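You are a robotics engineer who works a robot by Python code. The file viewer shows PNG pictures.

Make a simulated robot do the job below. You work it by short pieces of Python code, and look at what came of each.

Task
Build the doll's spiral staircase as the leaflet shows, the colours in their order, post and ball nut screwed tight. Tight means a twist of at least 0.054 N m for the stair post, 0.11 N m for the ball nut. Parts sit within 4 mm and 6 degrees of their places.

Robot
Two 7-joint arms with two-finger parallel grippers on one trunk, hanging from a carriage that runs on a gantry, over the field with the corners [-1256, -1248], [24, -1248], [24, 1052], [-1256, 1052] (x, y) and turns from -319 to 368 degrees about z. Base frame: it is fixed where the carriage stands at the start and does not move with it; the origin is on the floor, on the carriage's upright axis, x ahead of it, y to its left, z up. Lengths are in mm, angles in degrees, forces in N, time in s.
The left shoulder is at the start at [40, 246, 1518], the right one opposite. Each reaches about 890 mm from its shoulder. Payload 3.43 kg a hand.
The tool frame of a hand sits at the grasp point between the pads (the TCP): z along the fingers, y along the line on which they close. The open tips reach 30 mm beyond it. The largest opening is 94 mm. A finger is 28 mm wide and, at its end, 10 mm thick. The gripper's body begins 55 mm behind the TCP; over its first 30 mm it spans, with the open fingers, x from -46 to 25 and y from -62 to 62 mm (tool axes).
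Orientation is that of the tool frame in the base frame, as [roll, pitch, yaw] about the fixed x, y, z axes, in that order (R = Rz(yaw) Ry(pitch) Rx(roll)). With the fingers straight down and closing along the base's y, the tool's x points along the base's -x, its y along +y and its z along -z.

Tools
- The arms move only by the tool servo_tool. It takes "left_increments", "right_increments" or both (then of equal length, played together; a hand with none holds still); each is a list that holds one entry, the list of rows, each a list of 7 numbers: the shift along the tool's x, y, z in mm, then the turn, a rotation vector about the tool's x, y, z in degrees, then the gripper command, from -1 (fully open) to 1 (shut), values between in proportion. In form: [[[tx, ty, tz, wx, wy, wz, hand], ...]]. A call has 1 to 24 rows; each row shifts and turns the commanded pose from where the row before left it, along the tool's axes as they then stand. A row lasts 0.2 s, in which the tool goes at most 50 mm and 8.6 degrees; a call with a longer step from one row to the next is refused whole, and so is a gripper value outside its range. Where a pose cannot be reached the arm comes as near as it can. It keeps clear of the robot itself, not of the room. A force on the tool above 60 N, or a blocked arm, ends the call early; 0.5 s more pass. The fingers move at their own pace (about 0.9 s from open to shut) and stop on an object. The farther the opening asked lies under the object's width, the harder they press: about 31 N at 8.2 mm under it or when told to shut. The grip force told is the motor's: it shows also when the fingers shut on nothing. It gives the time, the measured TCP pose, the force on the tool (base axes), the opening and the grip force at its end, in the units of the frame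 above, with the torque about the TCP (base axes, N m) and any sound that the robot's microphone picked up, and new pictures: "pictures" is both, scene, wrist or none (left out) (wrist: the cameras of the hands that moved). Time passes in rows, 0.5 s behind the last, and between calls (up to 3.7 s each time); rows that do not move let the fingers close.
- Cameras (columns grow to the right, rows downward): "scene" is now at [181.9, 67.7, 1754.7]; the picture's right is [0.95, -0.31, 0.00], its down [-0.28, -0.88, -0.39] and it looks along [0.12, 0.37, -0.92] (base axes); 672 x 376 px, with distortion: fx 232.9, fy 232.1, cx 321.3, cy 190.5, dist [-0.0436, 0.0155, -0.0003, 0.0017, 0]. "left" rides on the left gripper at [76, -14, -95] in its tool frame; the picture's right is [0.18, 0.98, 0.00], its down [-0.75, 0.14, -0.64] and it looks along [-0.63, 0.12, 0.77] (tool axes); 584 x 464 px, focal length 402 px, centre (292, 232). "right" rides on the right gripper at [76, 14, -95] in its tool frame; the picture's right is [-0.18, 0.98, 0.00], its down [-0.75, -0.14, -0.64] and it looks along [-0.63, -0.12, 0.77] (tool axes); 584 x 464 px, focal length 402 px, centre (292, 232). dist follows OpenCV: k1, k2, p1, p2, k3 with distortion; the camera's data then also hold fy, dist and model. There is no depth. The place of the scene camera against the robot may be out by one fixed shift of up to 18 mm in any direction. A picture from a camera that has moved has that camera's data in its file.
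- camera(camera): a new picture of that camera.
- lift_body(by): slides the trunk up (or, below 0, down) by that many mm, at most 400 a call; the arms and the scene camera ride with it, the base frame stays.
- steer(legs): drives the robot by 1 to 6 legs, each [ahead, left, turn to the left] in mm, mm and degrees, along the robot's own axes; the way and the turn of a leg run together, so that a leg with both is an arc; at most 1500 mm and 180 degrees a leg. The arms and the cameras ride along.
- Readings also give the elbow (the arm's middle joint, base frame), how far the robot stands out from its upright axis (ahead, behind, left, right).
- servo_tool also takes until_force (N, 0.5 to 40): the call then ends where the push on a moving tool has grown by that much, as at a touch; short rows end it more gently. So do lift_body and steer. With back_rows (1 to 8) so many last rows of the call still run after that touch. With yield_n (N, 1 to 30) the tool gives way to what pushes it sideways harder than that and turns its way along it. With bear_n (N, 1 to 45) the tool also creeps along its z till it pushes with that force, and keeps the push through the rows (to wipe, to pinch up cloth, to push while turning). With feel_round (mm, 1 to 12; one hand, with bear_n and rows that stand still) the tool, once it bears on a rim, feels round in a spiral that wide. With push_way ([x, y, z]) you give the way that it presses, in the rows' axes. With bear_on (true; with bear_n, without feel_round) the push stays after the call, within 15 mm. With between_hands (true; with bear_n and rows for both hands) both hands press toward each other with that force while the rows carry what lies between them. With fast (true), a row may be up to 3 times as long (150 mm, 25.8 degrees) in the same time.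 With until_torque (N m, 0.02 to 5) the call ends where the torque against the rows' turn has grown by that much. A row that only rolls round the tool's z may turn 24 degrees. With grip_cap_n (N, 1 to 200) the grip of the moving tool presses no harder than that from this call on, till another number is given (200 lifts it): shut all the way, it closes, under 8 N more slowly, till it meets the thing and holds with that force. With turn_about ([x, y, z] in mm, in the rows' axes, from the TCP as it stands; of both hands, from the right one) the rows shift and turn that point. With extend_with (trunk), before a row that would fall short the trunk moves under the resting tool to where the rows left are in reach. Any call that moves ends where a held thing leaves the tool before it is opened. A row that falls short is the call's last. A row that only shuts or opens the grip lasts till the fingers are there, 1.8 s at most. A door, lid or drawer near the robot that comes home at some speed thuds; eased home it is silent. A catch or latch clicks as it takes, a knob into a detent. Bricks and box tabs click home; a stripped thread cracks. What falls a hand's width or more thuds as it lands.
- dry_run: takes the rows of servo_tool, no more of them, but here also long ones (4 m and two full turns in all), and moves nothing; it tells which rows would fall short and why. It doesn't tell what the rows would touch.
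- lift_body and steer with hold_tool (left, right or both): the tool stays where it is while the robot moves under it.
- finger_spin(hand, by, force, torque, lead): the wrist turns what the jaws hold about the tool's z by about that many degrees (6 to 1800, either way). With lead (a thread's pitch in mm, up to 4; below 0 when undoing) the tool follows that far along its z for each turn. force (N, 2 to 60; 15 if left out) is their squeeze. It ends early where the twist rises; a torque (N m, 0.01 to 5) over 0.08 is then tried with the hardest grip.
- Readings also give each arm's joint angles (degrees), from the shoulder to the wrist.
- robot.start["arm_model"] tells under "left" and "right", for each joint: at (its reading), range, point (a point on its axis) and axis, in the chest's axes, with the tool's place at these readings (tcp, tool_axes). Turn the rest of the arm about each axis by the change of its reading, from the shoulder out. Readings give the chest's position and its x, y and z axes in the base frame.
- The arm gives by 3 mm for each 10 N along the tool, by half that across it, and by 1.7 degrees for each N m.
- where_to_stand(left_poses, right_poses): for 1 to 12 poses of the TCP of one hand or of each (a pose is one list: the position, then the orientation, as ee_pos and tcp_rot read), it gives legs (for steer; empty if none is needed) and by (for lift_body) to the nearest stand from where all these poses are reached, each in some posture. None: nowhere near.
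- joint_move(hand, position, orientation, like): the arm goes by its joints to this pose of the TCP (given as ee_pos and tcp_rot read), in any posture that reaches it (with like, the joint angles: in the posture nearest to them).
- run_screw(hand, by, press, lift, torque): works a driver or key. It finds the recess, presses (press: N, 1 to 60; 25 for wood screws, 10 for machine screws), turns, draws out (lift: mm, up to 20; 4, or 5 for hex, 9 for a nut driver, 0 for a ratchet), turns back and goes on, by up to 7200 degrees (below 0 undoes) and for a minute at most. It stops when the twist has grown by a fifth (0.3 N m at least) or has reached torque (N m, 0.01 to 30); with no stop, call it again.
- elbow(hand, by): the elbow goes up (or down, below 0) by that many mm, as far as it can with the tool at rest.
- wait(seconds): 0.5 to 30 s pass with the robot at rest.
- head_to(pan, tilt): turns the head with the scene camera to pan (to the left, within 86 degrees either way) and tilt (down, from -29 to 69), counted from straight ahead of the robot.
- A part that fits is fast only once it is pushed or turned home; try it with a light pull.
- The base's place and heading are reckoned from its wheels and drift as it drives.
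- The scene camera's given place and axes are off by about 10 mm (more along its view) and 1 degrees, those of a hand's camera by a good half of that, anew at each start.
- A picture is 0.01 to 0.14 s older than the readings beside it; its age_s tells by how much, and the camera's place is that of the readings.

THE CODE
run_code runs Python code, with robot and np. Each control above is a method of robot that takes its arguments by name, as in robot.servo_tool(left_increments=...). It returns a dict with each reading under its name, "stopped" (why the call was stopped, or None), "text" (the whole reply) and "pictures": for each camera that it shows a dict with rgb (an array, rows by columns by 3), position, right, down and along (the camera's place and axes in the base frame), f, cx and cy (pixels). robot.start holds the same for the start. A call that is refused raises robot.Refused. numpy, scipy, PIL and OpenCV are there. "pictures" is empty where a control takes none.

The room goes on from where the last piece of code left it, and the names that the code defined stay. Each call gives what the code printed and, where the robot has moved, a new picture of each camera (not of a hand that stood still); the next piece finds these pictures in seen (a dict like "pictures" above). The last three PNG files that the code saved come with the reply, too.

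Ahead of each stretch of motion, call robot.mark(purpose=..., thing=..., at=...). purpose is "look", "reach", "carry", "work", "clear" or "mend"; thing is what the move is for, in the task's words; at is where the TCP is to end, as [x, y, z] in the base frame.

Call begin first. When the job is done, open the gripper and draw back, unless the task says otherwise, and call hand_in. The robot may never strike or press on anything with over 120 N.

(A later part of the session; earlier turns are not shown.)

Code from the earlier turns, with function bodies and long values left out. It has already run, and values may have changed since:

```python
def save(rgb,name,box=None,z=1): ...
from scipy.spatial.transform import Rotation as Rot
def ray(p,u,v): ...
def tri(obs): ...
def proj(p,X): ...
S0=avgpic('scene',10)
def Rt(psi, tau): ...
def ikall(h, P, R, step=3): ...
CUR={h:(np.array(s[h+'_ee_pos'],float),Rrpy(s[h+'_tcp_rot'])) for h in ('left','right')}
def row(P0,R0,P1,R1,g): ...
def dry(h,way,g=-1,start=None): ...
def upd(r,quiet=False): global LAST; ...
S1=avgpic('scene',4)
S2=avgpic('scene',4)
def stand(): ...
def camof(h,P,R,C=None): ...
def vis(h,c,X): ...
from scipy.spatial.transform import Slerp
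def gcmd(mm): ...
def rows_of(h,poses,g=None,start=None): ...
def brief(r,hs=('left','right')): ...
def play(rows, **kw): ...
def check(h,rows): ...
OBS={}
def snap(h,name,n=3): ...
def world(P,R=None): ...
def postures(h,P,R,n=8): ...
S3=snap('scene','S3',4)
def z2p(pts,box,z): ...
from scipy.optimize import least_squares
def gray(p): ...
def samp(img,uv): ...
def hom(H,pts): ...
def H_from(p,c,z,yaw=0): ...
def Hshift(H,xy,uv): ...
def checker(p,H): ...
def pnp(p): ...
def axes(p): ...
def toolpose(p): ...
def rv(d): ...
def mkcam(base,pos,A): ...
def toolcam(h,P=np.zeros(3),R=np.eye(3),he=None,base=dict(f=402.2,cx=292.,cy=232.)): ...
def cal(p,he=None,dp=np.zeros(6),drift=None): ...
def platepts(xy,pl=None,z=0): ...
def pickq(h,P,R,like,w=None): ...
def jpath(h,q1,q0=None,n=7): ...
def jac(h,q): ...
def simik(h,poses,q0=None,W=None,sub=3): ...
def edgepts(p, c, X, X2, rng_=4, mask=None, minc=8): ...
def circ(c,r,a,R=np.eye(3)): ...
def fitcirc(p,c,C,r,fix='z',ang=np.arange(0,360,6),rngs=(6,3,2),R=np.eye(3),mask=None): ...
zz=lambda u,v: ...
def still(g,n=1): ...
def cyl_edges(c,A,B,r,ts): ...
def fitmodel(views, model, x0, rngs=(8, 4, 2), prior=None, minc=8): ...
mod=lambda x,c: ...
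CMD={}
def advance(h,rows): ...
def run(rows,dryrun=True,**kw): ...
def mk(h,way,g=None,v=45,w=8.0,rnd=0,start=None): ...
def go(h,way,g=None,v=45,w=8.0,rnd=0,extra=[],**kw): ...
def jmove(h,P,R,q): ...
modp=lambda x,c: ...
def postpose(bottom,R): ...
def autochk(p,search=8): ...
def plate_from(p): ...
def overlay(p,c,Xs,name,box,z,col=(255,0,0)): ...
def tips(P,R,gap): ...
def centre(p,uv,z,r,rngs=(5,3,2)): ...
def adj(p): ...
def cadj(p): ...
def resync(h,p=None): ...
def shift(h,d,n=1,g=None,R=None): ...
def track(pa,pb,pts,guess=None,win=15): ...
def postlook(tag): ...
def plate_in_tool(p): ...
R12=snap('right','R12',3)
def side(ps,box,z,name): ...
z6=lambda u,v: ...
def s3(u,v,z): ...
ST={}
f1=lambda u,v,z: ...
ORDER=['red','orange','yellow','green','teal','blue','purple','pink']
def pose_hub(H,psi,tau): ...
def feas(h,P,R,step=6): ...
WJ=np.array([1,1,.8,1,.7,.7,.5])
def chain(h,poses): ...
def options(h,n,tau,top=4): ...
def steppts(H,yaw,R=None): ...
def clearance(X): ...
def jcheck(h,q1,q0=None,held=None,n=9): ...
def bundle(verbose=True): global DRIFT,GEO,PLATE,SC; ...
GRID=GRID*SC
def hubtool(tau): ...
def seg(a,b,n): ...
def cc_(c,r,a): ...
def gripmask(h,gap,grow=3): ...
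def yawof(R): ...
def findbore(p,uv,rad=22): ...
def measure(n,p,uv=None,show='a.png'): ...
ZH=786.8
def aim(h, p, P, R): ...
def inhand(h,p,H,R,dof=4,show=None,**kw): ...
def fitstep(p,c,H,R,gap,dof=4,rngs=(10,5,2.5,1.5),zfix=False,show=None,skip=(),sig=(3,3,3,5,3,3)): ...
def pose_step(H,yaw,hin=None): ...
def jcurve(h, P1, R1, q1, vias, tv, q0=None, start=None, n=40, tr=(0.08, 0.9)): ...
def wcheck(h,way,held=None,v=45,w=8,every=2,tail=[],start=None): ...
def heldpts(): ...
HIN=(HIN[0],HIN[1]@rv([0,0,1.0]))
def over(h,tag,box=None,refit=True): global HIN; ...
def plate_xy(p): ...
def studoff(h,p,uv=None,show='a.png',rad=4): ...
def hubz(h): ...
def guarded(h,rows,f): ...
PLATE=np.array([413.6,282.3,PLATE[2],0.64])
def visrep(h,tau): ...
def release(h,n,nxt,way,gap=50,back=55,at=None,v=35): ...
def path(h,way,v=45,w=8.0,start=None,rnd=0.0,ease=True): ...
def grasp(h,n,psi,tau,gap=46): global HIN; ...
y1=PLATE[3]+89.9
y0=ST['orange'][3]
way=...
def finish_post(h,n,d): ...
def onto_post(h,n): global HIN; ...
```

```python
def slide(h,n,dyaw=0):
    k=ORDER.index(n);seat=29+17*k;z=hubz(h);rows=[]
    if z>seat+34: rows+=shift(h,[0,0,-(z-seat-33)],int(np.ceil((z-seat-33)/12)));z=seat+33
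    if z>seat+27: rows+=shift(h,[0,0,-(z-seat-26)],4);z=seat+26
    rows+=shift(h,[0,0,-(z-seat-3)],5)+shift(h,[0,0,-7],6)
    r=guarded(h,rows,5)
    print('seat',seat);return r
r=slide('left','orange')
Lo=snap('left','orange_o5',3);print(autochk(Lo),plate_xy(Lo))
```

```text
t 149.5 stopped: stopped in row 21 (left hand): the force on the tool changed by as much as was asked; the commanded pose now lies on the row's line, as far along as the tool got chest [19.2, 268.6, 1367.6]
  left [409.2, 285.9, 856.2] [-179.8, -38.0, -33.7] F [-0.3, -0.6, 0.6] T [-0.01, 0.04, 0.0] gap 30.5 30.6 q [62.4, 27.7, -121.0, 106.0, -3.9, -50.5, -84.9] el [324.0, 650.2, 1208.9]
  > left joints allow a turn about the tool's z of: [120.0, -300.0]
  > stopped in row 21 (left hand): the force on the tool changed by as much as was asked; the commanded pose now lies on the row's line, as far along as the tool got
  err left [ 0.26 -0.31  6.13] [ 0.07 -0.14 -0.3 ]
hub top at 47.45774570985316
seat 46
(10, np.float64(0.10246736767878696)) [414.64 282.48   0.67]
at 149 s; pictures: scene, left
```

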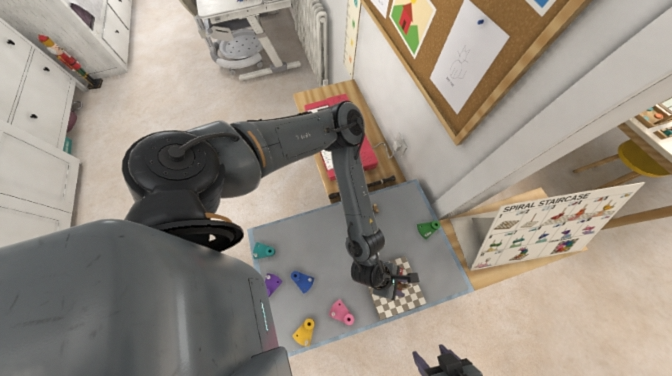

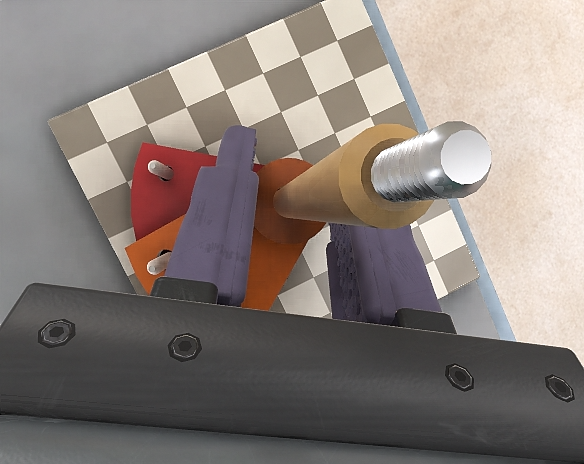

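```python
NST=2;PLATE=np.array([414.2,282.3,PLATE[2],0.66])
print('cork corner',tri([(cal(S0),407.5,109.5),(cal(S1),436.5,166.5),(cal(S2),457,143.5)]),'table edge',s3(1000,225,770),s3(885,22,770))
P,R=CMD['left'];Hg=np.r_[ST['green'][:2],ZH];Hy=np.r_[ST['yellow'][:2],ZH]
wl=[(P-R[:,2]*62,R),(np.array([440,395,925.]),Rt(320,38)),pose_hub(Hg+[0,0,62],310,38)]
wcheck('left',wl,v=35,tail=[pose_hub(Hg,310,38)])
P1,R1=pose_hub(Hy+[0,0,62],150,38)
wr=[(P1,R1)];wcheck('right',wr,v=35,tail=[pose_hub(Hy,150,38)])
```

```text
cork corner (array([ 699.59,  611.  , 1035.34]), [2.8, 0.3, 3.0]) table edge [680.5  446.55 770.  ] [673.77 628.43 770.  ]
   [383. 303. 895.] tilt 38 post,stair,pins,wall [  2.   2.  47. 380.] [  65.   33. -121.  117.   -6.  -55.  -84.] 0
   [409. 351. 915.] tilt 38 post,stair,pins,wall [ 16.  21.  66. 281.] [  71.   42. -122.  119.   -7.  -46.  -88.] 0
   [451. 398. 922.] tilt 38 post,stair,pins,wall [ 71.  34.  73. 217.] [  76.   48. -123.  115.   -9.  -32.  -92.] 0
   [515. 411. 905.] tilt 38 post,stair,pins,wall [100.  61.  56. 154.] [  77.   44. -122.  102.  -11.  -20.  -93.] 0
   [578. 425. 889.] tilt 38 post,stair,pins,wall [149. 109.  40.  90.] [  76.   39. -121.   87.  -11.   -7.  -95.] 0
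   [630. 437. 875.] tilt 38 post,stair,pins,wall [197. 144.  26.  37.] [  75.   33. -121.   71.  -11.    4.  -97.] 0
   [645. 440. 871.] tilt 38 post,stair,pins,wall [210. 156.  22.  23.] [  74.   31. -121.   66.  -11.    7.  -97.] 0
14 every row is in reach
   [364. 133. 974.] tilt 12 post,stair,pins,wall [132. 111. 122. 999.] [  78.   45. -103.  122.  -64.  -14.   89.] 0
   [329. 150. 959.] tilt 11 post,stair,pins,wall [129.  99. 106. 999.] [  75.   40. -103.  122.  -68.  -14.  109.] 0
   [295. 167. 945.] tilt 13 post,stair,pins,wall [121. 100.  90. 999.] [  72.   35. -103.  122.  -70.  -13.  128.] 0
   [260. 185. 930.] tilt 18 post,stair,pins,wall [125. 114.  73. 999.] [  68.   32. -103.  120.  -71.  -12.  144.] 0
   [226. 202. 916.] tilt 23 post,stair,pins,wall [135. 121.  58. 999.] [  63.   29. -103.  119.  -70.  -11.  159.] 0
   [191. 219. 901.] tilt 28 post,stair,pins,wall [136. 121.  45. 999.] [ 50.  29. -93. 116. -75. -14. 171.] 0
   [156. 236. 886.] tilt 33 post,stair,pins,wall [149. 122.  33. 999.] [ 34.  30. -84. 107. -75. -19. 171.] 40
   [128. 251. 874.] tilt 37 post,stair,pins,wall [168. 127.  24. 999.] [ 19.  29. -73. 102. -75. -25. 171.] 64
   [120. 254. 871.] tilt 38 post,stair,pins,wall [174. 129.  22. 999.] [ 14.  28. -69. 100. -75. -27. 171.] 68
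18 right hand would fall short: row 13, 14, 15, 16, 17, 18, 19 (row 13: joint 5, 7 at its end (1 is at the shoulder); short by 5.0 mm and 2.0 degrees; another posture of the arm reaches the last pose; with extend_with the robot looks for a place from which the rows are in reach)
at 149 s; pictures: scene
```

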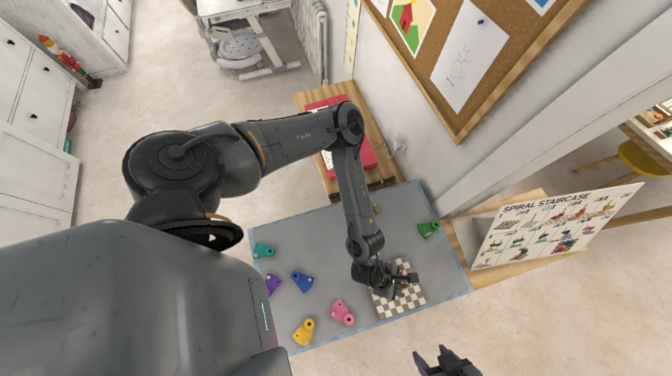

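```python
save(R12['rgb'],'a.png',(0,200,200,350),6);save(S0['rgb'],'b.png',(370,60,500,200),8);save(S3['rgb'],'c.png',(410,90,560,245),7)
q1,E=pickq('right',P1,R1,[63,18,-130,110,-33,-5,-160],WJ);print(q1);jcheck('right',q1)
```

```text
[  65.58   19.25 -126.27  115.71  -37.94   -5.66 -155.  ]
   tcp [389. 120. 985.] tilt 15 side 0 post,stair,pins,wall [137. 124. 135. 999.] el [ 303. -211. 1316.]
   tcp [362. 144. 963.] tilt 16 side -4 post,stair,pins,wall [ 99.  88. 111. 999.] el [ 315. -195. 1304.]
   tcp [331. 167. 943.] tilt 19 side -10 post,stair,pins,wall [ 94.  66.  88. 999.] el [ 325. -178. 1292.]
   tcp [299. 187. 926.] tilt 22 side -17 post,stair,pins,wall [ 94.  67.  67. 999.] el [ 334. -160. 1279.]
   tcp [265. 205. 910.] tilt 25 side -24 post,stair,pins,wall [ 77.  93.  50. 999.] el [ 341. -142. 1266.]
   tcp [230. 220. 897.] tilt 28 side -27 post,stair,pins,wall [111.  90.  36. 999.] el [ 347. -123. 1253.]
   tcp [194. 234. 886.] tilt 31 side -25 post,stair,pins,wall [126.  95.  24. 999.] el [ 351. -103. 1240.]
   tcp [157. 245. 878.] tilt 35 side -15 post,stair,pins,wall [154. 111.  20. 999.] el [ 353.  -83. 1228.]
   tcp [120. 254. 871.] tilt 38 side 0 post,stair,pins,wall [174. 129.  22. 999.] el [ 353.  -63. 1215.]
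at 149 s; pictures: a.png, b.png, c.png
```

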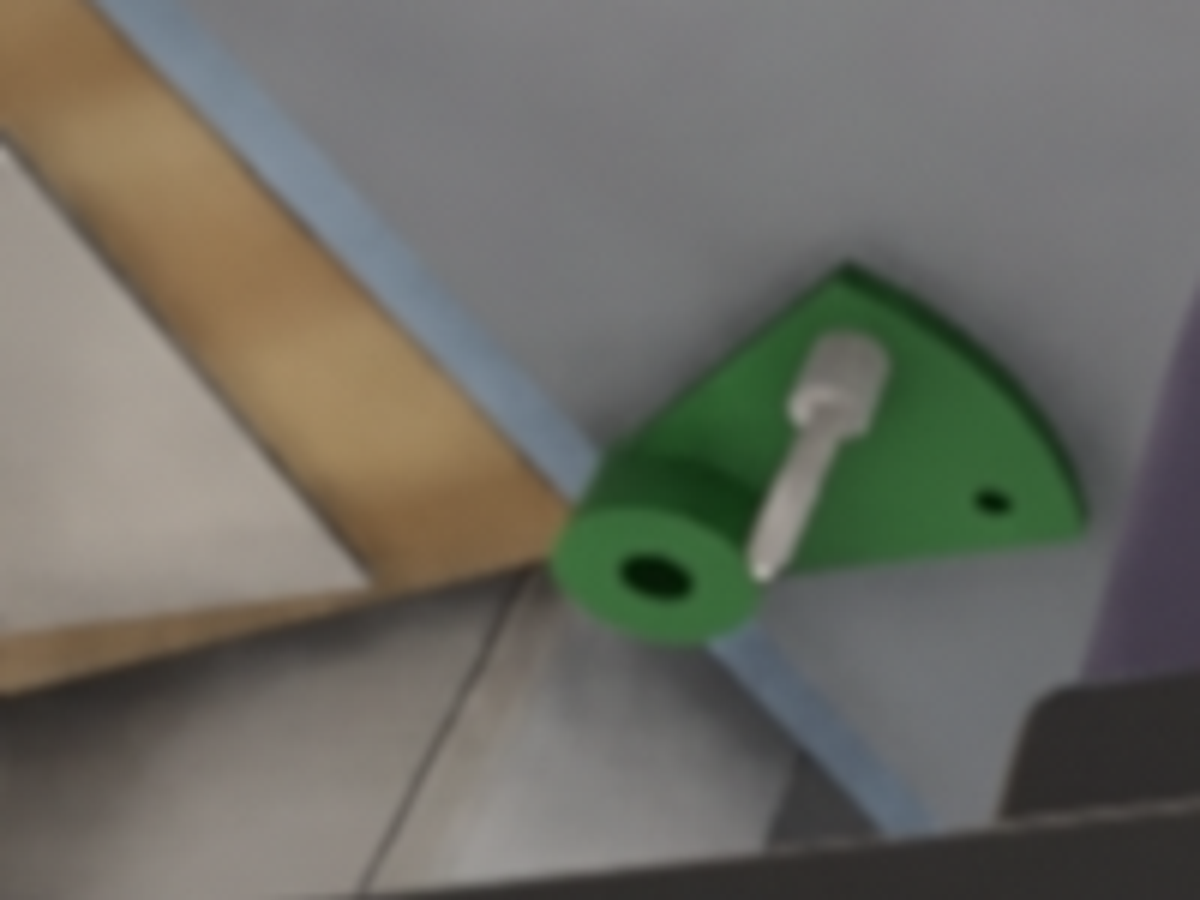

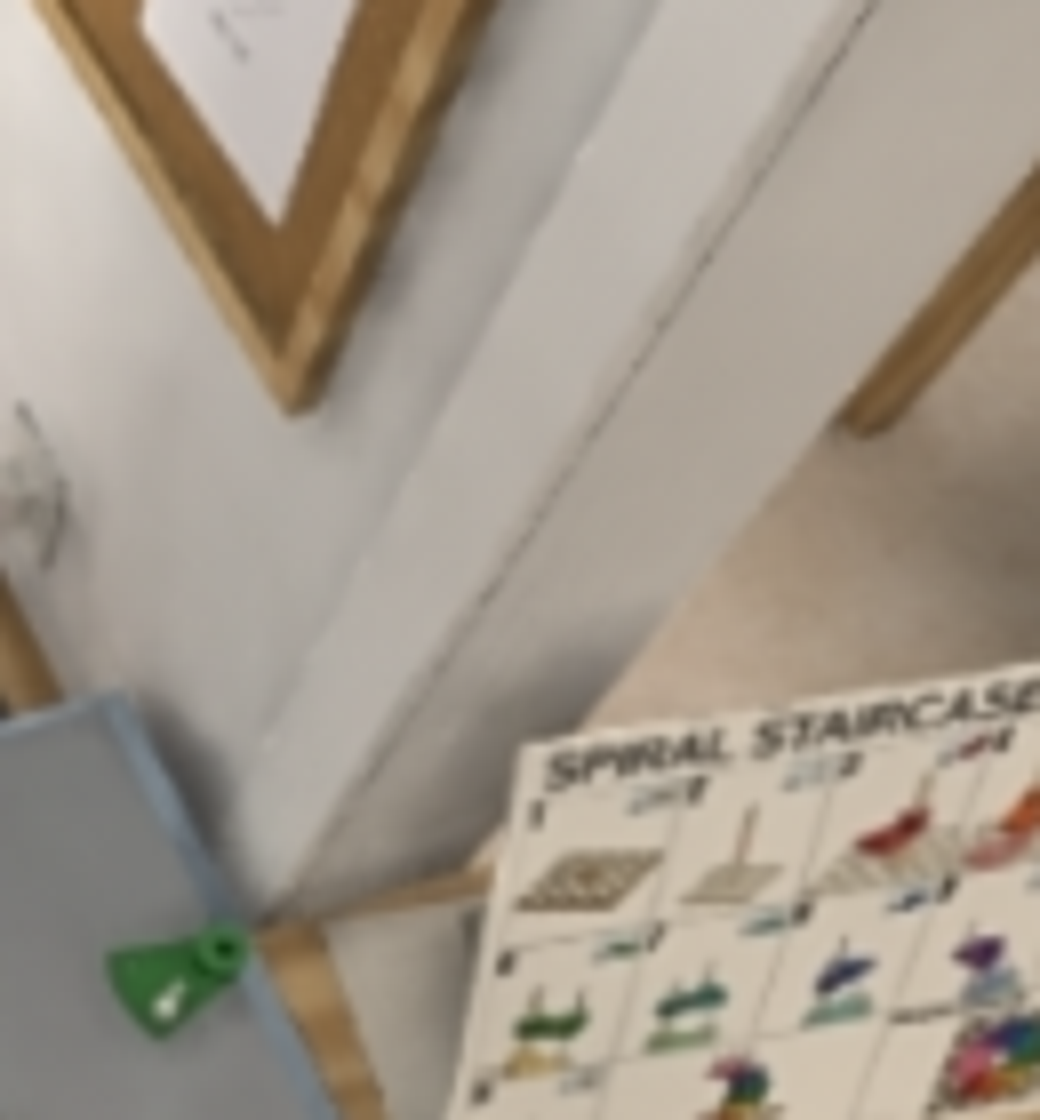

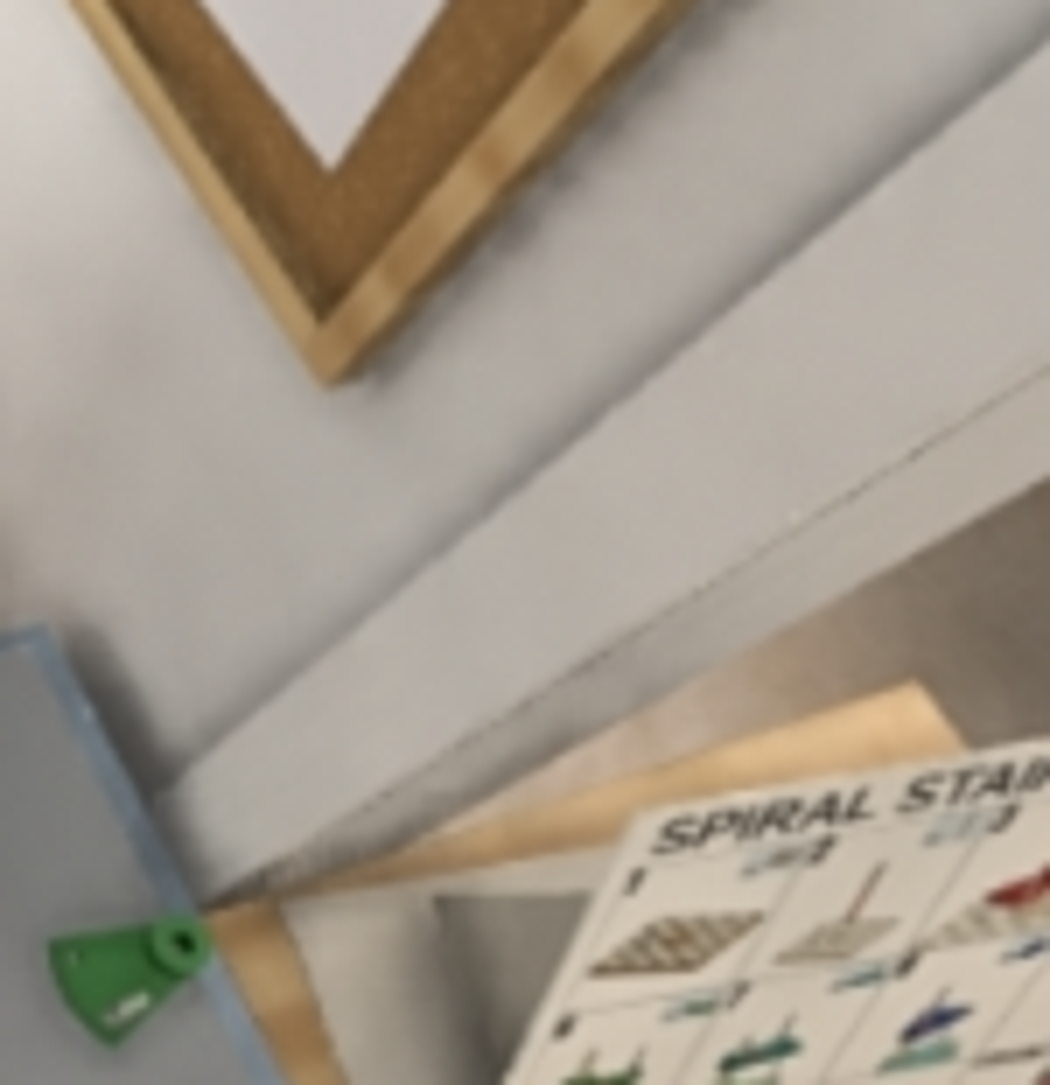

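```python
def vert(obs):
    A=[];b=[]
    for c,u,v in obs:
        o,d=ray(c,u,v);n=np.array([d[1],-d[0]]);n/=np.linalg.norm(n);A.append(n);b.append(n@o[:2])
    x=np.linalg.lstsq(np.array(A),np.array(b),rcond=None)[0];return x,np.array(A)@x-b
print('seam',vert([(cal(R12),*z2p([420,772],(0,200),6)),(cal(S0),*z2p([635,372],(370,60),8)),(cal(S3),*z2p([915,453],(410,90),7))]))
print('far edge',vert([(cal(R12),*z2p([785,800],(0,200),6)),(cal(S0),*z2p([575,155],(370,60),8)),(cal(S3),*z2p([850,207],(410,90),7))]))
for psi in (310,320):
    P_,R_=pose_hub(Hg,psi,38);X=P_+np.array([[14,-33,30],[14,-40,3],[25,-70,-55],[25,-70,-100],[90,-35,-100],[105,-14,-110]])@R_.T;print(np.round(X))
```

```text
seam (array([703.71, 453.16]), array([-0.29,  0.3 , -0.01]))
far edge (array([687.36, 516.71]), array([-0.59,  0.69, -0.1 ]))
[[689. 438. 794.]
 [684. 455. 815.]
 [689. 495. 868.]
 [671. 517. 903.]
 [678. 455. 943.]
 [665. 437. 960.]]
[[688. 445. 794.]
 [679. 461. 815.]
 [678. 501. 868.]
 [657. 519. 903.]
 [673. 460. 943.]
 [664. 440. 960.]]
at 149 s; pictures: none, as the robot has not moved
```

```python
P,R=CMD['left']
wl=[(np.array([430,395,932.]),Rt(338,38)),pose_hub(Hg+[-12,0,62],355,38)]
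wcheck('left',[(P-R[:,2]*76,R)]+wl,v=35,tail=[pose_hub(Hg,355,38),pose_hub(Hg+[0,0,60],355,38),pose_hub(PLATE[:3]+[0,0,197],357.6,38),pose_hub(PLATE[:3]+[0,0,80],357.6,38)])
release('left','orange','green step',wl,back=76,at=pose_hub(Hg,355,38)[0])
Ro=snap('right','orange_r6',5);print(autochk(Ro),plate_xy(Ro))
H,R=fitstep(Ro,pnp(Ro),[0,0,46.3],rv([0,0,89.7]),56.5,rngs=(3,1.5),show='b.png',sig=(.3,.3,3,3,1,1));print(H,yawof(R))
robot.mark(purpose='reach',thing='yellow step',at=pose_hub(Hy,150,38)[0].tolist())
jmove('right',P1,R1,q1)
Rp_=snap('right','yellow_p',5);measure('yellow',Rp_)
Lp=snap('left','green_p',4);measure('green',Lp,show='c.png')
```

```text
[383. 303. 896.] tilt 38 post,stair,pins,wall [  3.   2.  47. 380.] [  65.   33. -121.  117.   -6.  -55.  -84.] 0
   [394. 346. 922.] tilt 38 post,stair,pins,wall [ 15.  29.  74. 303.] [  68.   41. -119.  122.   -9.  -56.  -81.] 0
   [436. 396. 930.] tilt 38 post,stair,pins,wall [ 68.  38.  81. 238.] [  70.   47. -116.  120.  -14.  -53.  -76.] 0
   [500. 409. 911.] tilt 38 post,stair,pins,wall [ 80.  58.  62. 177.] [  69.   43. -112.  109.  -19.  -47.  -70.] 0
   [563. 421. 891.] tilt 38 post,stair,pins,wall [ 99.  65.  43. 116.] [  68.   38. -109.   95.  -21.  -42.  -66.] 0
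   [616. 432. 875.] tilt 38 post,stair,pins,wall [133.  96.  27.  66.] [  67.   33. -107.   83.  -23.  -37.  -65.] 0
   [630. 435. 871.] tilt 38 post,stair,pins,wall [144. 103.  22.  53.] [  66.   31. -106.   79.  -23.  -36.  -64.] 0
14 every row is in reach
t 150.0 stopped: None chest [19.2, 268.6, 1367.6]
  left [409.2, 285.9, 856.2] [-179.8, -38.0, -33.7] F [0.2, -1.0, 1.0] T [0.0, 0.01, -0.01] gap 45.7 0.0 q [62.4, 27.7, -121.0, 106.0, -3.9, -50.5, -84.9] el [324.0, 650.2, 1208.9]
  > left_mean force: [-0.13, 0.09, -0.02]
  > right_mean force: [-0.13, -0.15, 0.03]
  > left joints allow a turn about the tool's z of: [120.0, -300.0]
  err left [ 0.26 -0.31  0.34] [ 0.07 -0.14 -0.3 ]
t 153.3 stopped: None chest [19.1, 268.6, 1367.9]
  left [631.4, 435.1, 871.1] [179.6, -37.9, -4.9] F [-0.2, 0.5, -0.2] T [0.03, -0.03, -0.03] gap 49.5 0.1 q [66.3, 31.1, -106.5, 78.3, -22.6, -35.2, -64.7] el [332.8, 667.8, 1236.1]
  > left joints allow a turn about the tool's z of: [140.0, -290.0]
  err left [1.35 0.53 0.04] [-0.31  0.13 -0.15]
(24, np.float64(0.1098061495601984)) [414.   282.95   0.63]
   fit n [19 20 19  3  0 12  9] med 0.25 x [-0.   -0.31  1.39  0.05  0.    0.  ]
[ 0.31 -0.   47.69] 89.75113216591615
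t 158.6 stopped: None chest [19.2, 268.6, 1367.9]
  right [119.0, 253.1, 870.9] [179.9, -38.0, 149.9] F [0.9, 0.3, -0.5] T [0.02, 0.02, 0.02] gap 56.5 0.1 q [65.3, 19.3, -126.2, 115.6, -37.9, -5.6, -155.1] el [351.3, -65.3, 1214.0]
  err right [-0.99 -1.36 -0.16] [ 0.07 -0.04 -0.16]
   fit n [59 11 13 20  2  2  0] med 0.32 x [ 0.1  -0.02  0.    0.42  0.    0.  ]
   fit n [60 11 12 20 15  2  0] med 0.18 x [-0.1   0.01  1.66  0.15  0.    0.  ]
yellow was [113.55 258.18 785.8  204.02] now [111.73 257.36 786.8 ] 204.4404003392562 free z [111.83 257.4  788.46]
   fit n [56 25 24 20 20 16 11] med 0.13 x [-0.49  0.46  0.   -1.38  0.    0.  ]
   fit n [57 25 24 20 20 16 11] med 0.14 x [ 0.   -0.01  0.06 -0.    0.    0.  ]
green was [649.46 433.92 785.8  168.07] now [649.14 431.48 786.8 ] 166.6869525408669 free z [649.14 431.49 786.86]
at 159 s; pictures: scene, right, left, b.png, a.png, c.png
```

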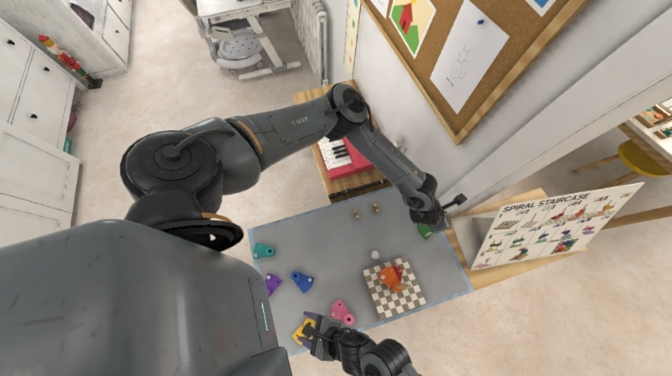

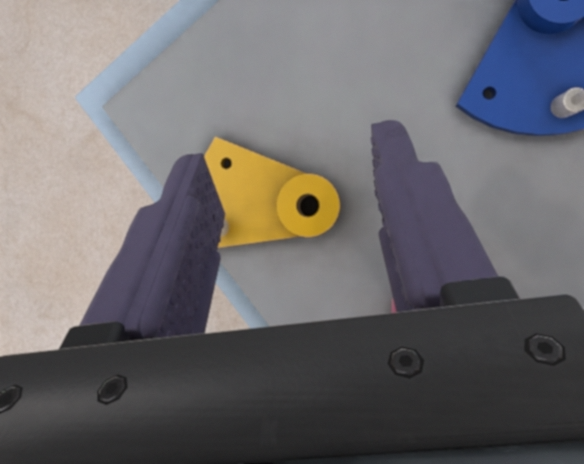

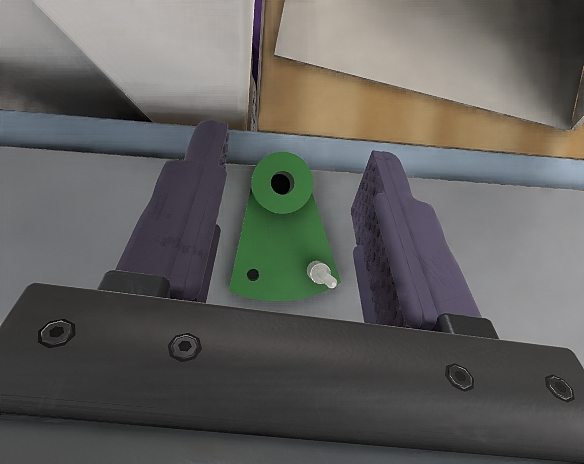

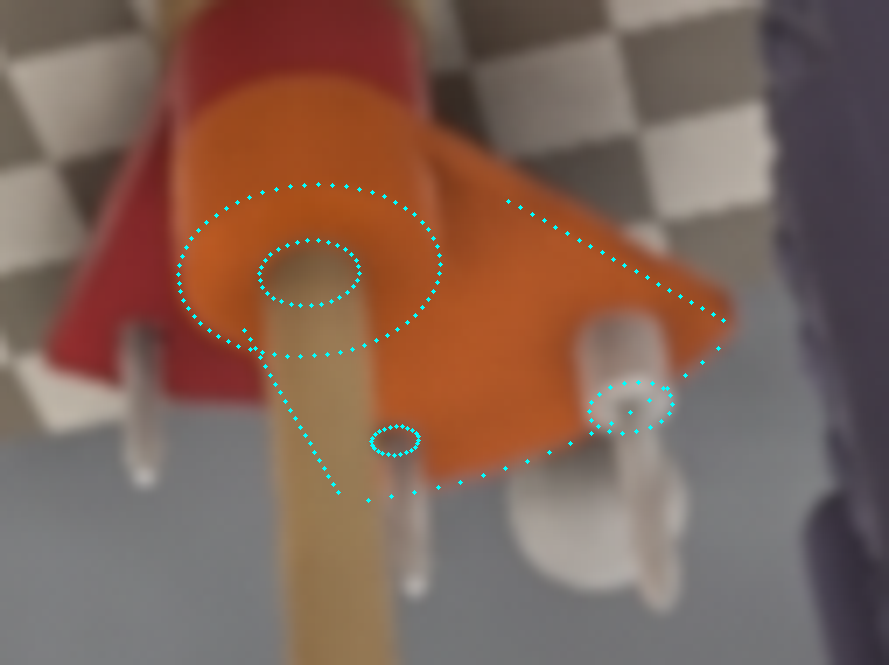

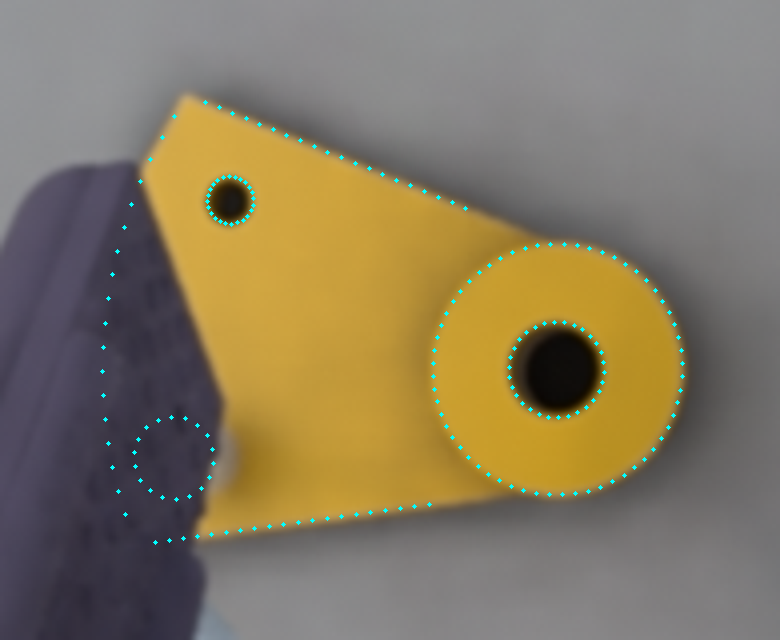

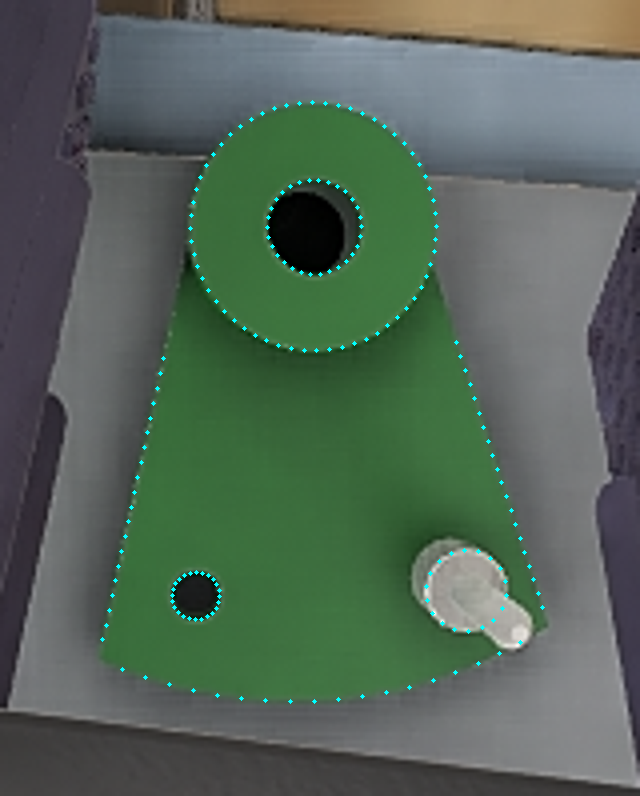

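```python
def inhand(h,p,H,R,dof=4,show=None,**kw):
    return fitstep(p,toolcam(h,base=p),H,R,LAST[h+'_finger_gap'],dof=dof,show=show,zfix=(h=='right'),**kw)
def slide(h,n):
    k=ORDER.index(n);seat=29.3+17.5*k;z=hubz(h);rows=[]
    if z>seat+34: rows+=shift(h,[0,0,-(z-seat-33)],int(np.ceil((z-seat-33)/12)));z=seat+33
    if z>seat+27: rows+=shift(h,[0,0,-(z-seat-26)],4);z=seat+26
    rows+=shift(h,[0,0,-(z-seat-3)],5)+shift(h,[0,0,-7],6)
    r=guarded(h,rows,5)
    print('seat',seat);return r
grasp('right','yellow',150,38)
y1=PLATE[3]+129.8;y0=ST['yellow'][3]
way=[pose_step([112,257,845],y0),pose_step([270,255,945],y0-35),pose_step([380,275,983],y1+8),pose_step(PLATE[:3]+[0,0,196],y1),pose_step(PLATE[:3]+[0,0,187.5],y1)]
wcheck('right',way,heldpts(),tail=[pose_step(PLATE[:3]+[0,0,64],y1)])
```

```text
t 160.1 stopped: None chest [19.1, 268.7, 1367.9]
  right [118.1, 253.2, 808.9] [-180.0, -38.3, 149.8] F [0.4, -0.3, 0.2] T [0.01, -0.01, 0.01] gap 46.4 0.1 q [59.3, 16.9, -128.9, 104.3, -34.0, -3.5, -162.2] el [337.3, -48.6, 1183.3]
  > right joints allow a turn about the tool's z of: [360.0, -20.0]
  err right [-0.07 -0.44  0.24] [ 0.15  0.26 -0.2 ]
   fit n [57 14  9 20  4  0  0] med 0.26 x [-0.37 -0.59  0.    0.14  0.    0.  ]
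hub off (ahead, side, up) [ 0.23 -0.17  1.11]
t 161.5 stopped: None chest [19.2, 268.6, 1367.9]
  right [118.4, 253.0, 808.8] [179.9, -38.0, 149.9] F [0.4, -0.7, 0.4] T [0.01, -0.02, 0.02] gap 30.4 31.3 q [59.3, 16.8, -129.0, 104.5, -34.0, -4.0, -162.1] el [337.3, -48.6, 1183.3]
  > left_mean force: [0.22, -0.02, -0.14]
  > right_mean force: [0.22, 0.15, -0.11]
  > right joints allow a turn about the tool's z of: [360.0, -20.0]
  err right [ 0.23 -0.64  0.14] [ 0.07 -0.04 -0.16]
   fit n [27 17 17 20  0 16  5] med 0.22 x [ 0.19 -0.41  0.   -0.06  0.    0.  ]
held: hub [-6.63  0.08 21.66] off [ 0.67 -0.08  1.11] yaw 204.49377757612115
   [123. 253. 869.] tilt 38 post,stair,pins,wall [171. 125.  13. 999.] [  65.   20. -126.  115.  -37.   -5. -155.] 0
   [188. 250. 911.] tilt 38 post,stair,pins,wall [122.  96.  56. 999.] [  70.   30. -121.  120.  -36.   -4. -146.] 0
   [253. 248. 953.] tilt 38 post,stair,pins,wall [ 93.  89.  98. 999.] [  75.   37. -116.  123.  -36.   -3. -135.] 0
   [308. 254. 979.] tilt 38 post,stair,pins,wall [ 67.  84. 124. 999.] [  76.   40. -112.  123.  -34.   -6. -124.] 0
   [359. 263. 997.] tilt 38 post,stair,pins,wall [ 21.  97. 142. 999.] [  77.   40. -108.  122.  -33.  -12. -112.] 0
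   [ 405.  273. 1003.] tilt 38 post,stair,pins,wall [ 14. 102. 147. 999.] [  77.   38. -106.  118.  -33.  -17. -102.] 0
   [412. 274. 994.] tilt 38 post,stair,pins,wall [  5.  94. 138. 999.] [  76.   38. -106.  117.  -32.  -18. -102.] 0
14 every row is in reach
at 162 s; pictures: scene, right, b.png
```

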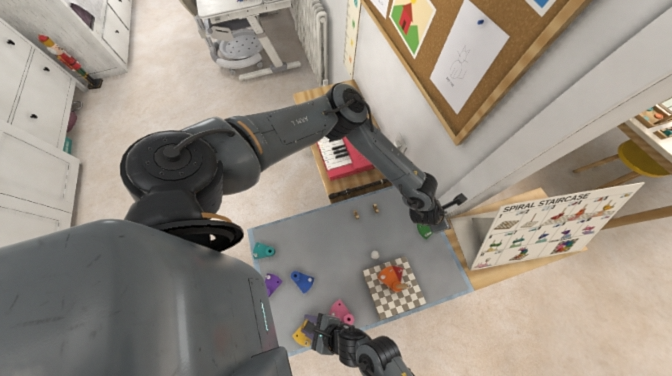

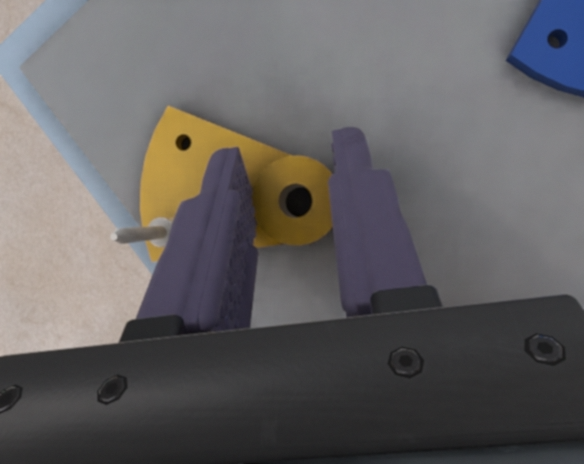

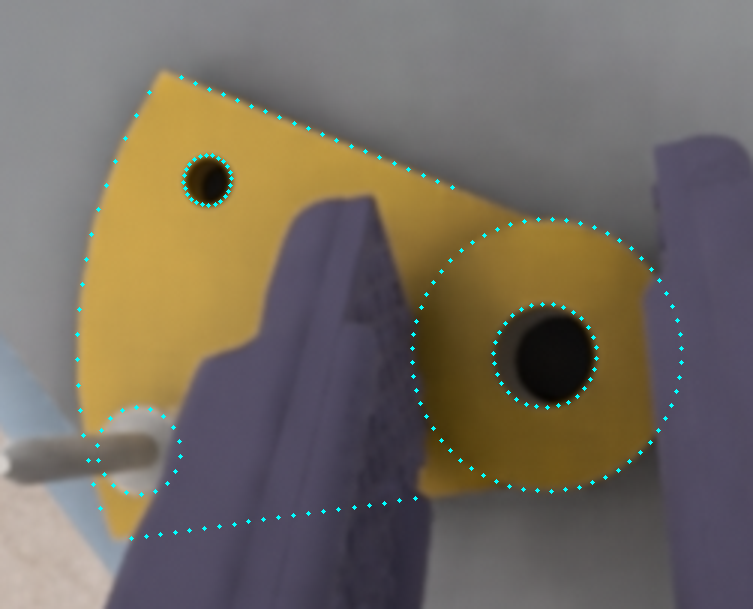

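```python
robot.mark(purpose='carry',thing='yellow step',at=pose_step(PLATE[:3]+[0,0,64.3],y1)[0].tolist())
go('right',way,v=40,rnd=.6)
r,d=onto_post('right','yellow')
```

```text
t 164.8 stopped: None chest [19.2, 268.6, 1367.1]
  right [412.1, 274.8, 992.8] [179.7, -38.3, 75.8] F [0.5, 0.4, -0.1] T [0.0, -0.01, 0.01] gap 30.7 31.0 q [74.7, 37.7, -104.9, 116.8, -32.7, -18.4, -102.2] el [338.6, -159.4, 1284.1]
  > right joints allow a turn about the tool's z of: [290.0, -80.0]
  err right [-0.02  0.43 -0.77] [-0.01 -0.24 -0.24]
   fit n [19  0  0 20  0 16  2] med 0.25 x [-0.19 -0.01  0.    0.32  0.    0.  ]
hub top at 187.0 stud in step [ 0.15 -1.25] score 109 -> move by [0.85 0.93 0.  ] post at [414.92 283.37 950.46] step rpy [ -0.14   0.18 130.62]
t 165.9 stopped: None chest [19.2, 268.6, 1367.1]
  right [413.0, 277.0, 978.3] [179.7, -38.3, 75.9] F [-0.5, -0.3, 0.1] T [-0.02, 0.0, -0.02] gap 30.7 30.8 q [73.2, 36.9, -105.5, 114.8, -31.2, -18.3, -104.2] el [336.5, -154.1, 1274.2]
  > right joints allow a turn about the tool's z of: [300.0, -80.0]
  err right [0.03 1.71 0.17] [-0.01 -0.24 -0.14]
hub top at 171.8 stud in step [-0.75  1.45] score 410 -> move by [-0.61 -1.51 -0.  ] post at [414.6  283.35 950.46] step rpy [ -0.13   0.15 130.72]
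t 166.6 stopped: None chest [19.1, 268.6, 1367.1]
  right [413.8, 274.1, 977.3] [179.7, -38.3, 75.9] F [-1.1, -1.0, 0.4] T [-0.01, 0.01, 0.0] gap 30.7 31.0 q [73.1, 37.2, -105.6, 114.8, -31.0, -18.2, -104.6] el [333.7, -158.2, 1276.6]
  > right joints allow a turn about the tool's z of: [300.0, -80.0]
  err right [1.44 0.32 0.67] [-0.01 -0.24 -0.14]
hub top at 170.8 stud in step [0.95 0.7 ] score 408 -> move by [-1.15  0.26 -0.01] post at [414.91 282.39 950.45] step rpy [ -0.14   0.2  130.72]
t 167.3 stopped: None chest [19.2, 268.6, 1367.1]
  right [411.8, 274.1, 975.6] [179.7, -38.1, 76.0] F [-0.6, -0.4, -0.5] T [0.03, -0.02, -0.01] gap 30.7 30.8 q [72.8, 37.2, -105.7, 114.8, -30.8, -18.5, -104.7] el [336.7, -155.7, 1276.7]
  > right joints allow a turn about the tool's z of: [300.0, -80.0]
  err right [0.59 0.06 0.47] [-0.2  -0.19 -0.04]
hub top at 169.2 stud in step [ 0.15 -0.2 ] score 431 -> move by [ 0.05  0.24 -0.  ] post at [415.22 282.23 950.46] step rpy [ -0.08   0.3  130.81]
t 169.2 stopped: None chest [19.4, 268.6, 1367.2]
  right [412.8, 273.8, 967.4] [179.6, -38.1, 76.0] F [1.4, -1.1, -0.3] T [-0.04, -0.09, -0.03] gap 30.7 30.8 q [72.7, 36.7, -107.1, 114.1, -29.2, -18.6, -105.5] el [336.7, -153.4, 1273.0]
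  > right joints allow a turn about the tool's z of: [310.0, -80.0]
  err right [ 1.54 -0.49  0.27] [-0.22 -0.27 -0.1 ]
hub top at 161.30921293596964
hub top at 161.4 stud in step [ 0.15 -0.15] score 379 -> move by [ 0.02  0.21 -0.  ] post at [414.58 282.34 950.46] step rpy [ -0.14   0.35 130.66]
at 169 s; pictures: scene, right, a.png, b.png, c.png
```

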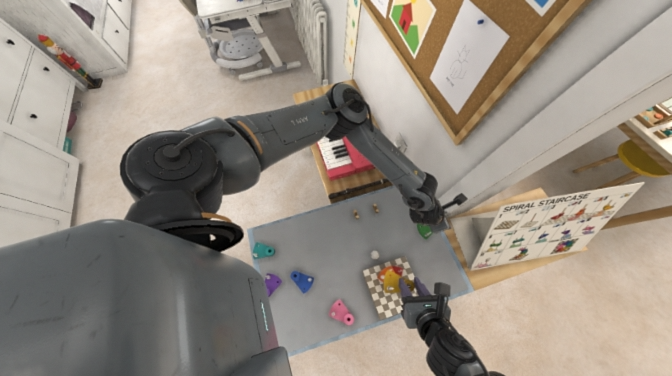

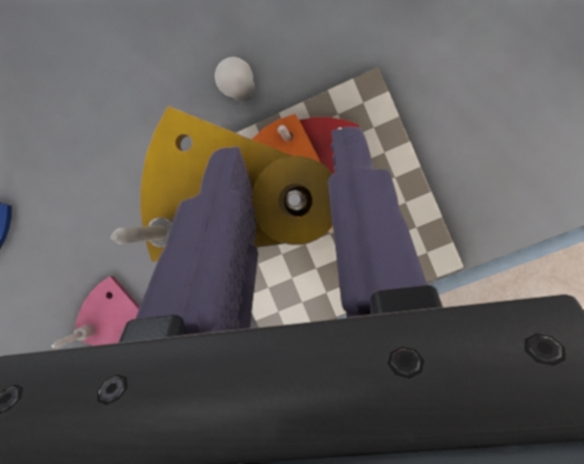

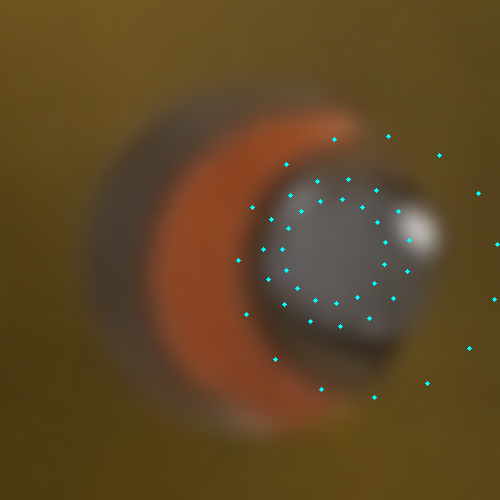

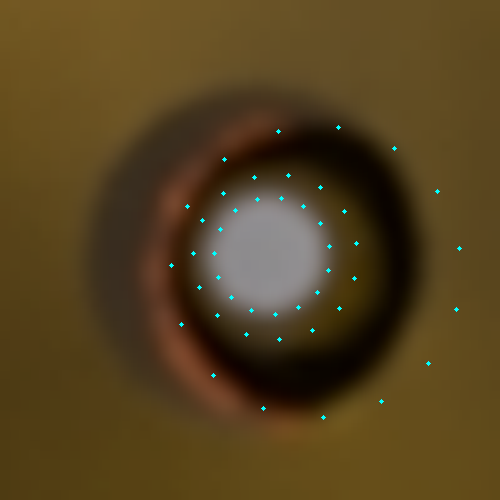

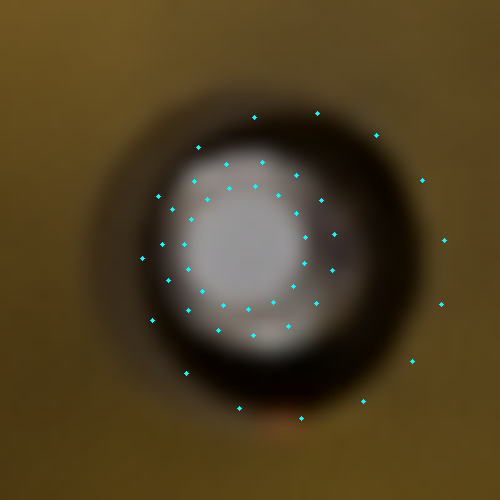

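```python
r=slide('right','yellow')
Ro=snap('right','yellow_o5',3);print(autochk(Ro),plate_xy(Ro))
```

```text
t 174.9 stopped: stopped in row 19 (right hand): the force on the tool changed by as much as was asked; the commanded pose now lies on the row's line, as far along as the tool got chest [19.2, 268.6, 1367.2]
  right [411.4, 275.3, 872.2] [179.7, -38.3, 76.0] F [0.4, -0.1, 0.9] T [-0.01, 0.0, 0.01] gap 30.7 30.7 q [63.0, 32.5, -110.7, 100.9, -19.0, -16.1, -116.4] el [324.3, -133.9, 1222.3]
  > right joints allow a turn about the tool's z of: [350.0, -70.0]
  > stopped in row 19 (right hand): the force on the tool changed by as much as was asked; the commanded pose now lies on the row's line, as far along as the tool got
  err right [0.14 1.01 6.07] [-0.01 -0.24 -0.04]
hub top at 66.1369002291517
seat 64.3
(9, np.float64(0.08954851116000466)) [414.09 283.42   0.66]
at 175 s; pictures: scene, right
```

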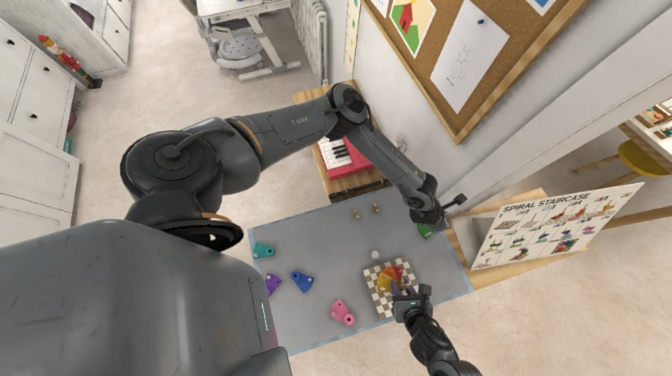

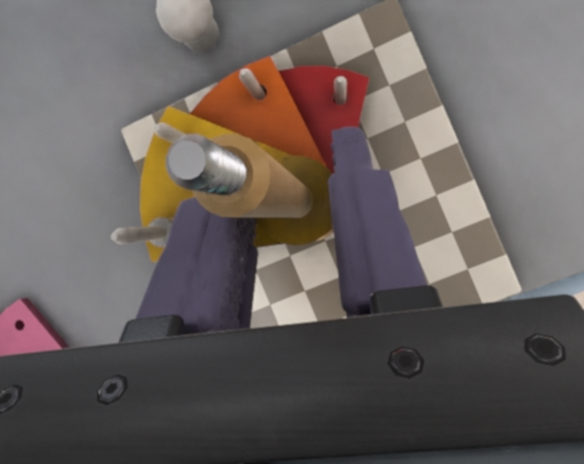

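```python
NST=3;PLATE=np.array([414.3,282.7,PLATE[2],0.66])
P,R=CMD['right'];PARK2=(np.array([376,135,950.]),Rt(80,54))
robot.mark(purpose='clear',thing='yellow step',at=PARK2[0].tolist())
run({'right':still(gcmd(46),1)+mk('right',[(P-R[:,2]*60,R),PARK2],gcmd(50),v=35,rnd=.5)})
Ro=snap('right','yellow_r6',5);print(autochk(Ro),plate_xy(Ro))
def plate_cam(p):
    # camera in the plate's frame: attitude as read, place from the checker
    ids,uv=p['chk'];c=cal(p);A=axes(c)
    f=lambda x:mkcam(p,x[:3],rv([0,0,-x[3]])@A)
    o=least_squares(lambda x:(proj(f(x),np.c_[GRID[ids],np.zeros(len(ids))])-uv).ravel(),np.r_[c['position']-PLATE[:3],PLATE[3]]);return f(o.x)
H,R=fitstep(Ro,plate_cam(Ro),[0,0,66],rv([0,0,130]),50,rngs=(3,1.5),show='a.png',sig=(.3,.3,3,3,1,1));print(H,yawof(R));YW=yawof(R)
robot.mark(purpose='reach',thing='green step',at=pose_hub(np.r_[ST['green'][:2],ZH],355,38)[0].tolist())
def grasp(h,n,psi,tau,gap=46):
    global HIN
    P,R=pose_hub(np.r_[ST[n][:2],ZH-0.2],psi,tau)
    run({h:mk(h,[(P+[0,0,25],R),(P,R)],gcmd(gap),v=18,rnd=.5)})
    q=snap(h,n+'_g0',3);Pm,Rm=toolpose(q)
    H,Rs=inhand(h,q,Rm.T@(np.r_[ST[n][:2],ZH]-Pm),Rm.T@rv([0,0,ST[n][3]]),sig=(2,2,.7,.5,1,1),rngs=(8,4,2,1.5));q['hin']=(H,Rs)
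    e=Rt(0,tau)@(H-hubtool(tau));print('hub off (ahead, side, up)',e)
    assert abs(e[0])<4 and abs(e[1])<4 and -3.5<e[2]<1.8
    c=np.array([e[0] if abs(e[0])>1.2 else 0,e[1] if abs(e[1])>.6 else 0,e[2]+1 if e[2]<-2 else 0]);d=Rt(0,tau).T@c
    run({h:[[*map(float,d),0,0,0,1.0]]+(still(1,1) if c.any() else [])},grip_cap_n=200)
    q=snap(h,n+'_g1',3);H,Rs=inhand(h,q,(H-d)*[1,0,1],Rs,show='b.png',sig=(1,1,.3,1,1,1),rngs=(4,2.5,1.5));HIN=(H,Rs)
    print('held: hub',H,'off',Rt(0,tau)@(H-hubtool(tau)),'yaw',yawof(toolpose(q)[1]@Rs))
grasp('left','green',354,38,gap=44)
side([OBS['green_g0'],OBS['green_g1']],(300,285,350,325),12,'c.png')
```

```text
t 177.5 stopped: None chest [19.1, 268.6, 1367.2]
  right [376.0, 134.4, 950.4] [-179.8, -54.0, 79.8] F [0.0, -0.1, 0.5] T [0.01, -0.04, 0.02] gap 49.5 0.0 q [64.0, 64.3, -111.6, 116.4, -10.2, 7.3, -133.7] el [212.9, -268.7, 1283.6]
  > right joints allow a turn about the tool's z of: [310.0, -40.0]
  err right [ 0.  -0.6  0.4] [ 0.02  0.12 -0.04]
(22, np.float64(0.09437134002911829)) [414.64 282.31   0.63]
   fit n [28 17 18 15  7 14  9] med 0.26 x [-0.23  0.05 -0.19 -0.09  0.    0.  ]
[ 0.11 -0.2  65.81] 129.91247623492114
t 178.9 stopped: None chest [19.1, 268.6, 1367.2]
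  left [641.9, 431.0, 807.6] [179.7, -37.8, -5.9] F [0.6, -1.7, 0.7] T [0.0, 0.0, 0.03] gap 43.6 0.0 q [60.8, 23.9, -108.9, 63.4, -15.1, -28.7, -68.8] el [331.5, 626.4, 1205.8]
  > left joints allow a turn about the tool's z of: [140.0, -270.0]
  err left [ 0.16 -1.26 -1.26] [-0.21  0.22 -0.08]
   fit n [54 25  0 11  2  0  1] med 0.11 x [ 0.32  0.93 -0.84 -0.2   0.    0.  ]
hub off (ahead, side, up) [-0.8  -0.07  0.5 ]
t 179.9 stopped: None chest [19.2, 268.6, 1367.2]
  left [642.0, 430.9, 807.8] [179.7, -37.8, -5.9] F [-0.7, 0.8, 0.8] T [-0.01, -0.01, -0.02] gap 30.8 31.1 q [60.8, 23.9, -108.9, 63.4, -15.1, -28.7, -68.8] el [331.5, 626.4, 1205.8]
  > left_mean force: [-0.16, 0.0, 0.13]
  > right_mean force: [-0.14, -0.01, 0.0]
  > left joints allow a turn about the tool's z of: [140.0, -270.0]
  err left [ 0.26 -1.36 -1.06] [-0.21  0.22 -0.08]
   fit n [29 25  0  0  0  0  0] med 0.09 x [0.15 0.05 0.08 0.02 0.   0.  ]
held: hub [-8.24  0.03 21.08] off [-0.95 -0.03  0.58] yaw 166.50120816525637
at 180 s; pictures: scene, right, left, a.png, b.png, c.png
```

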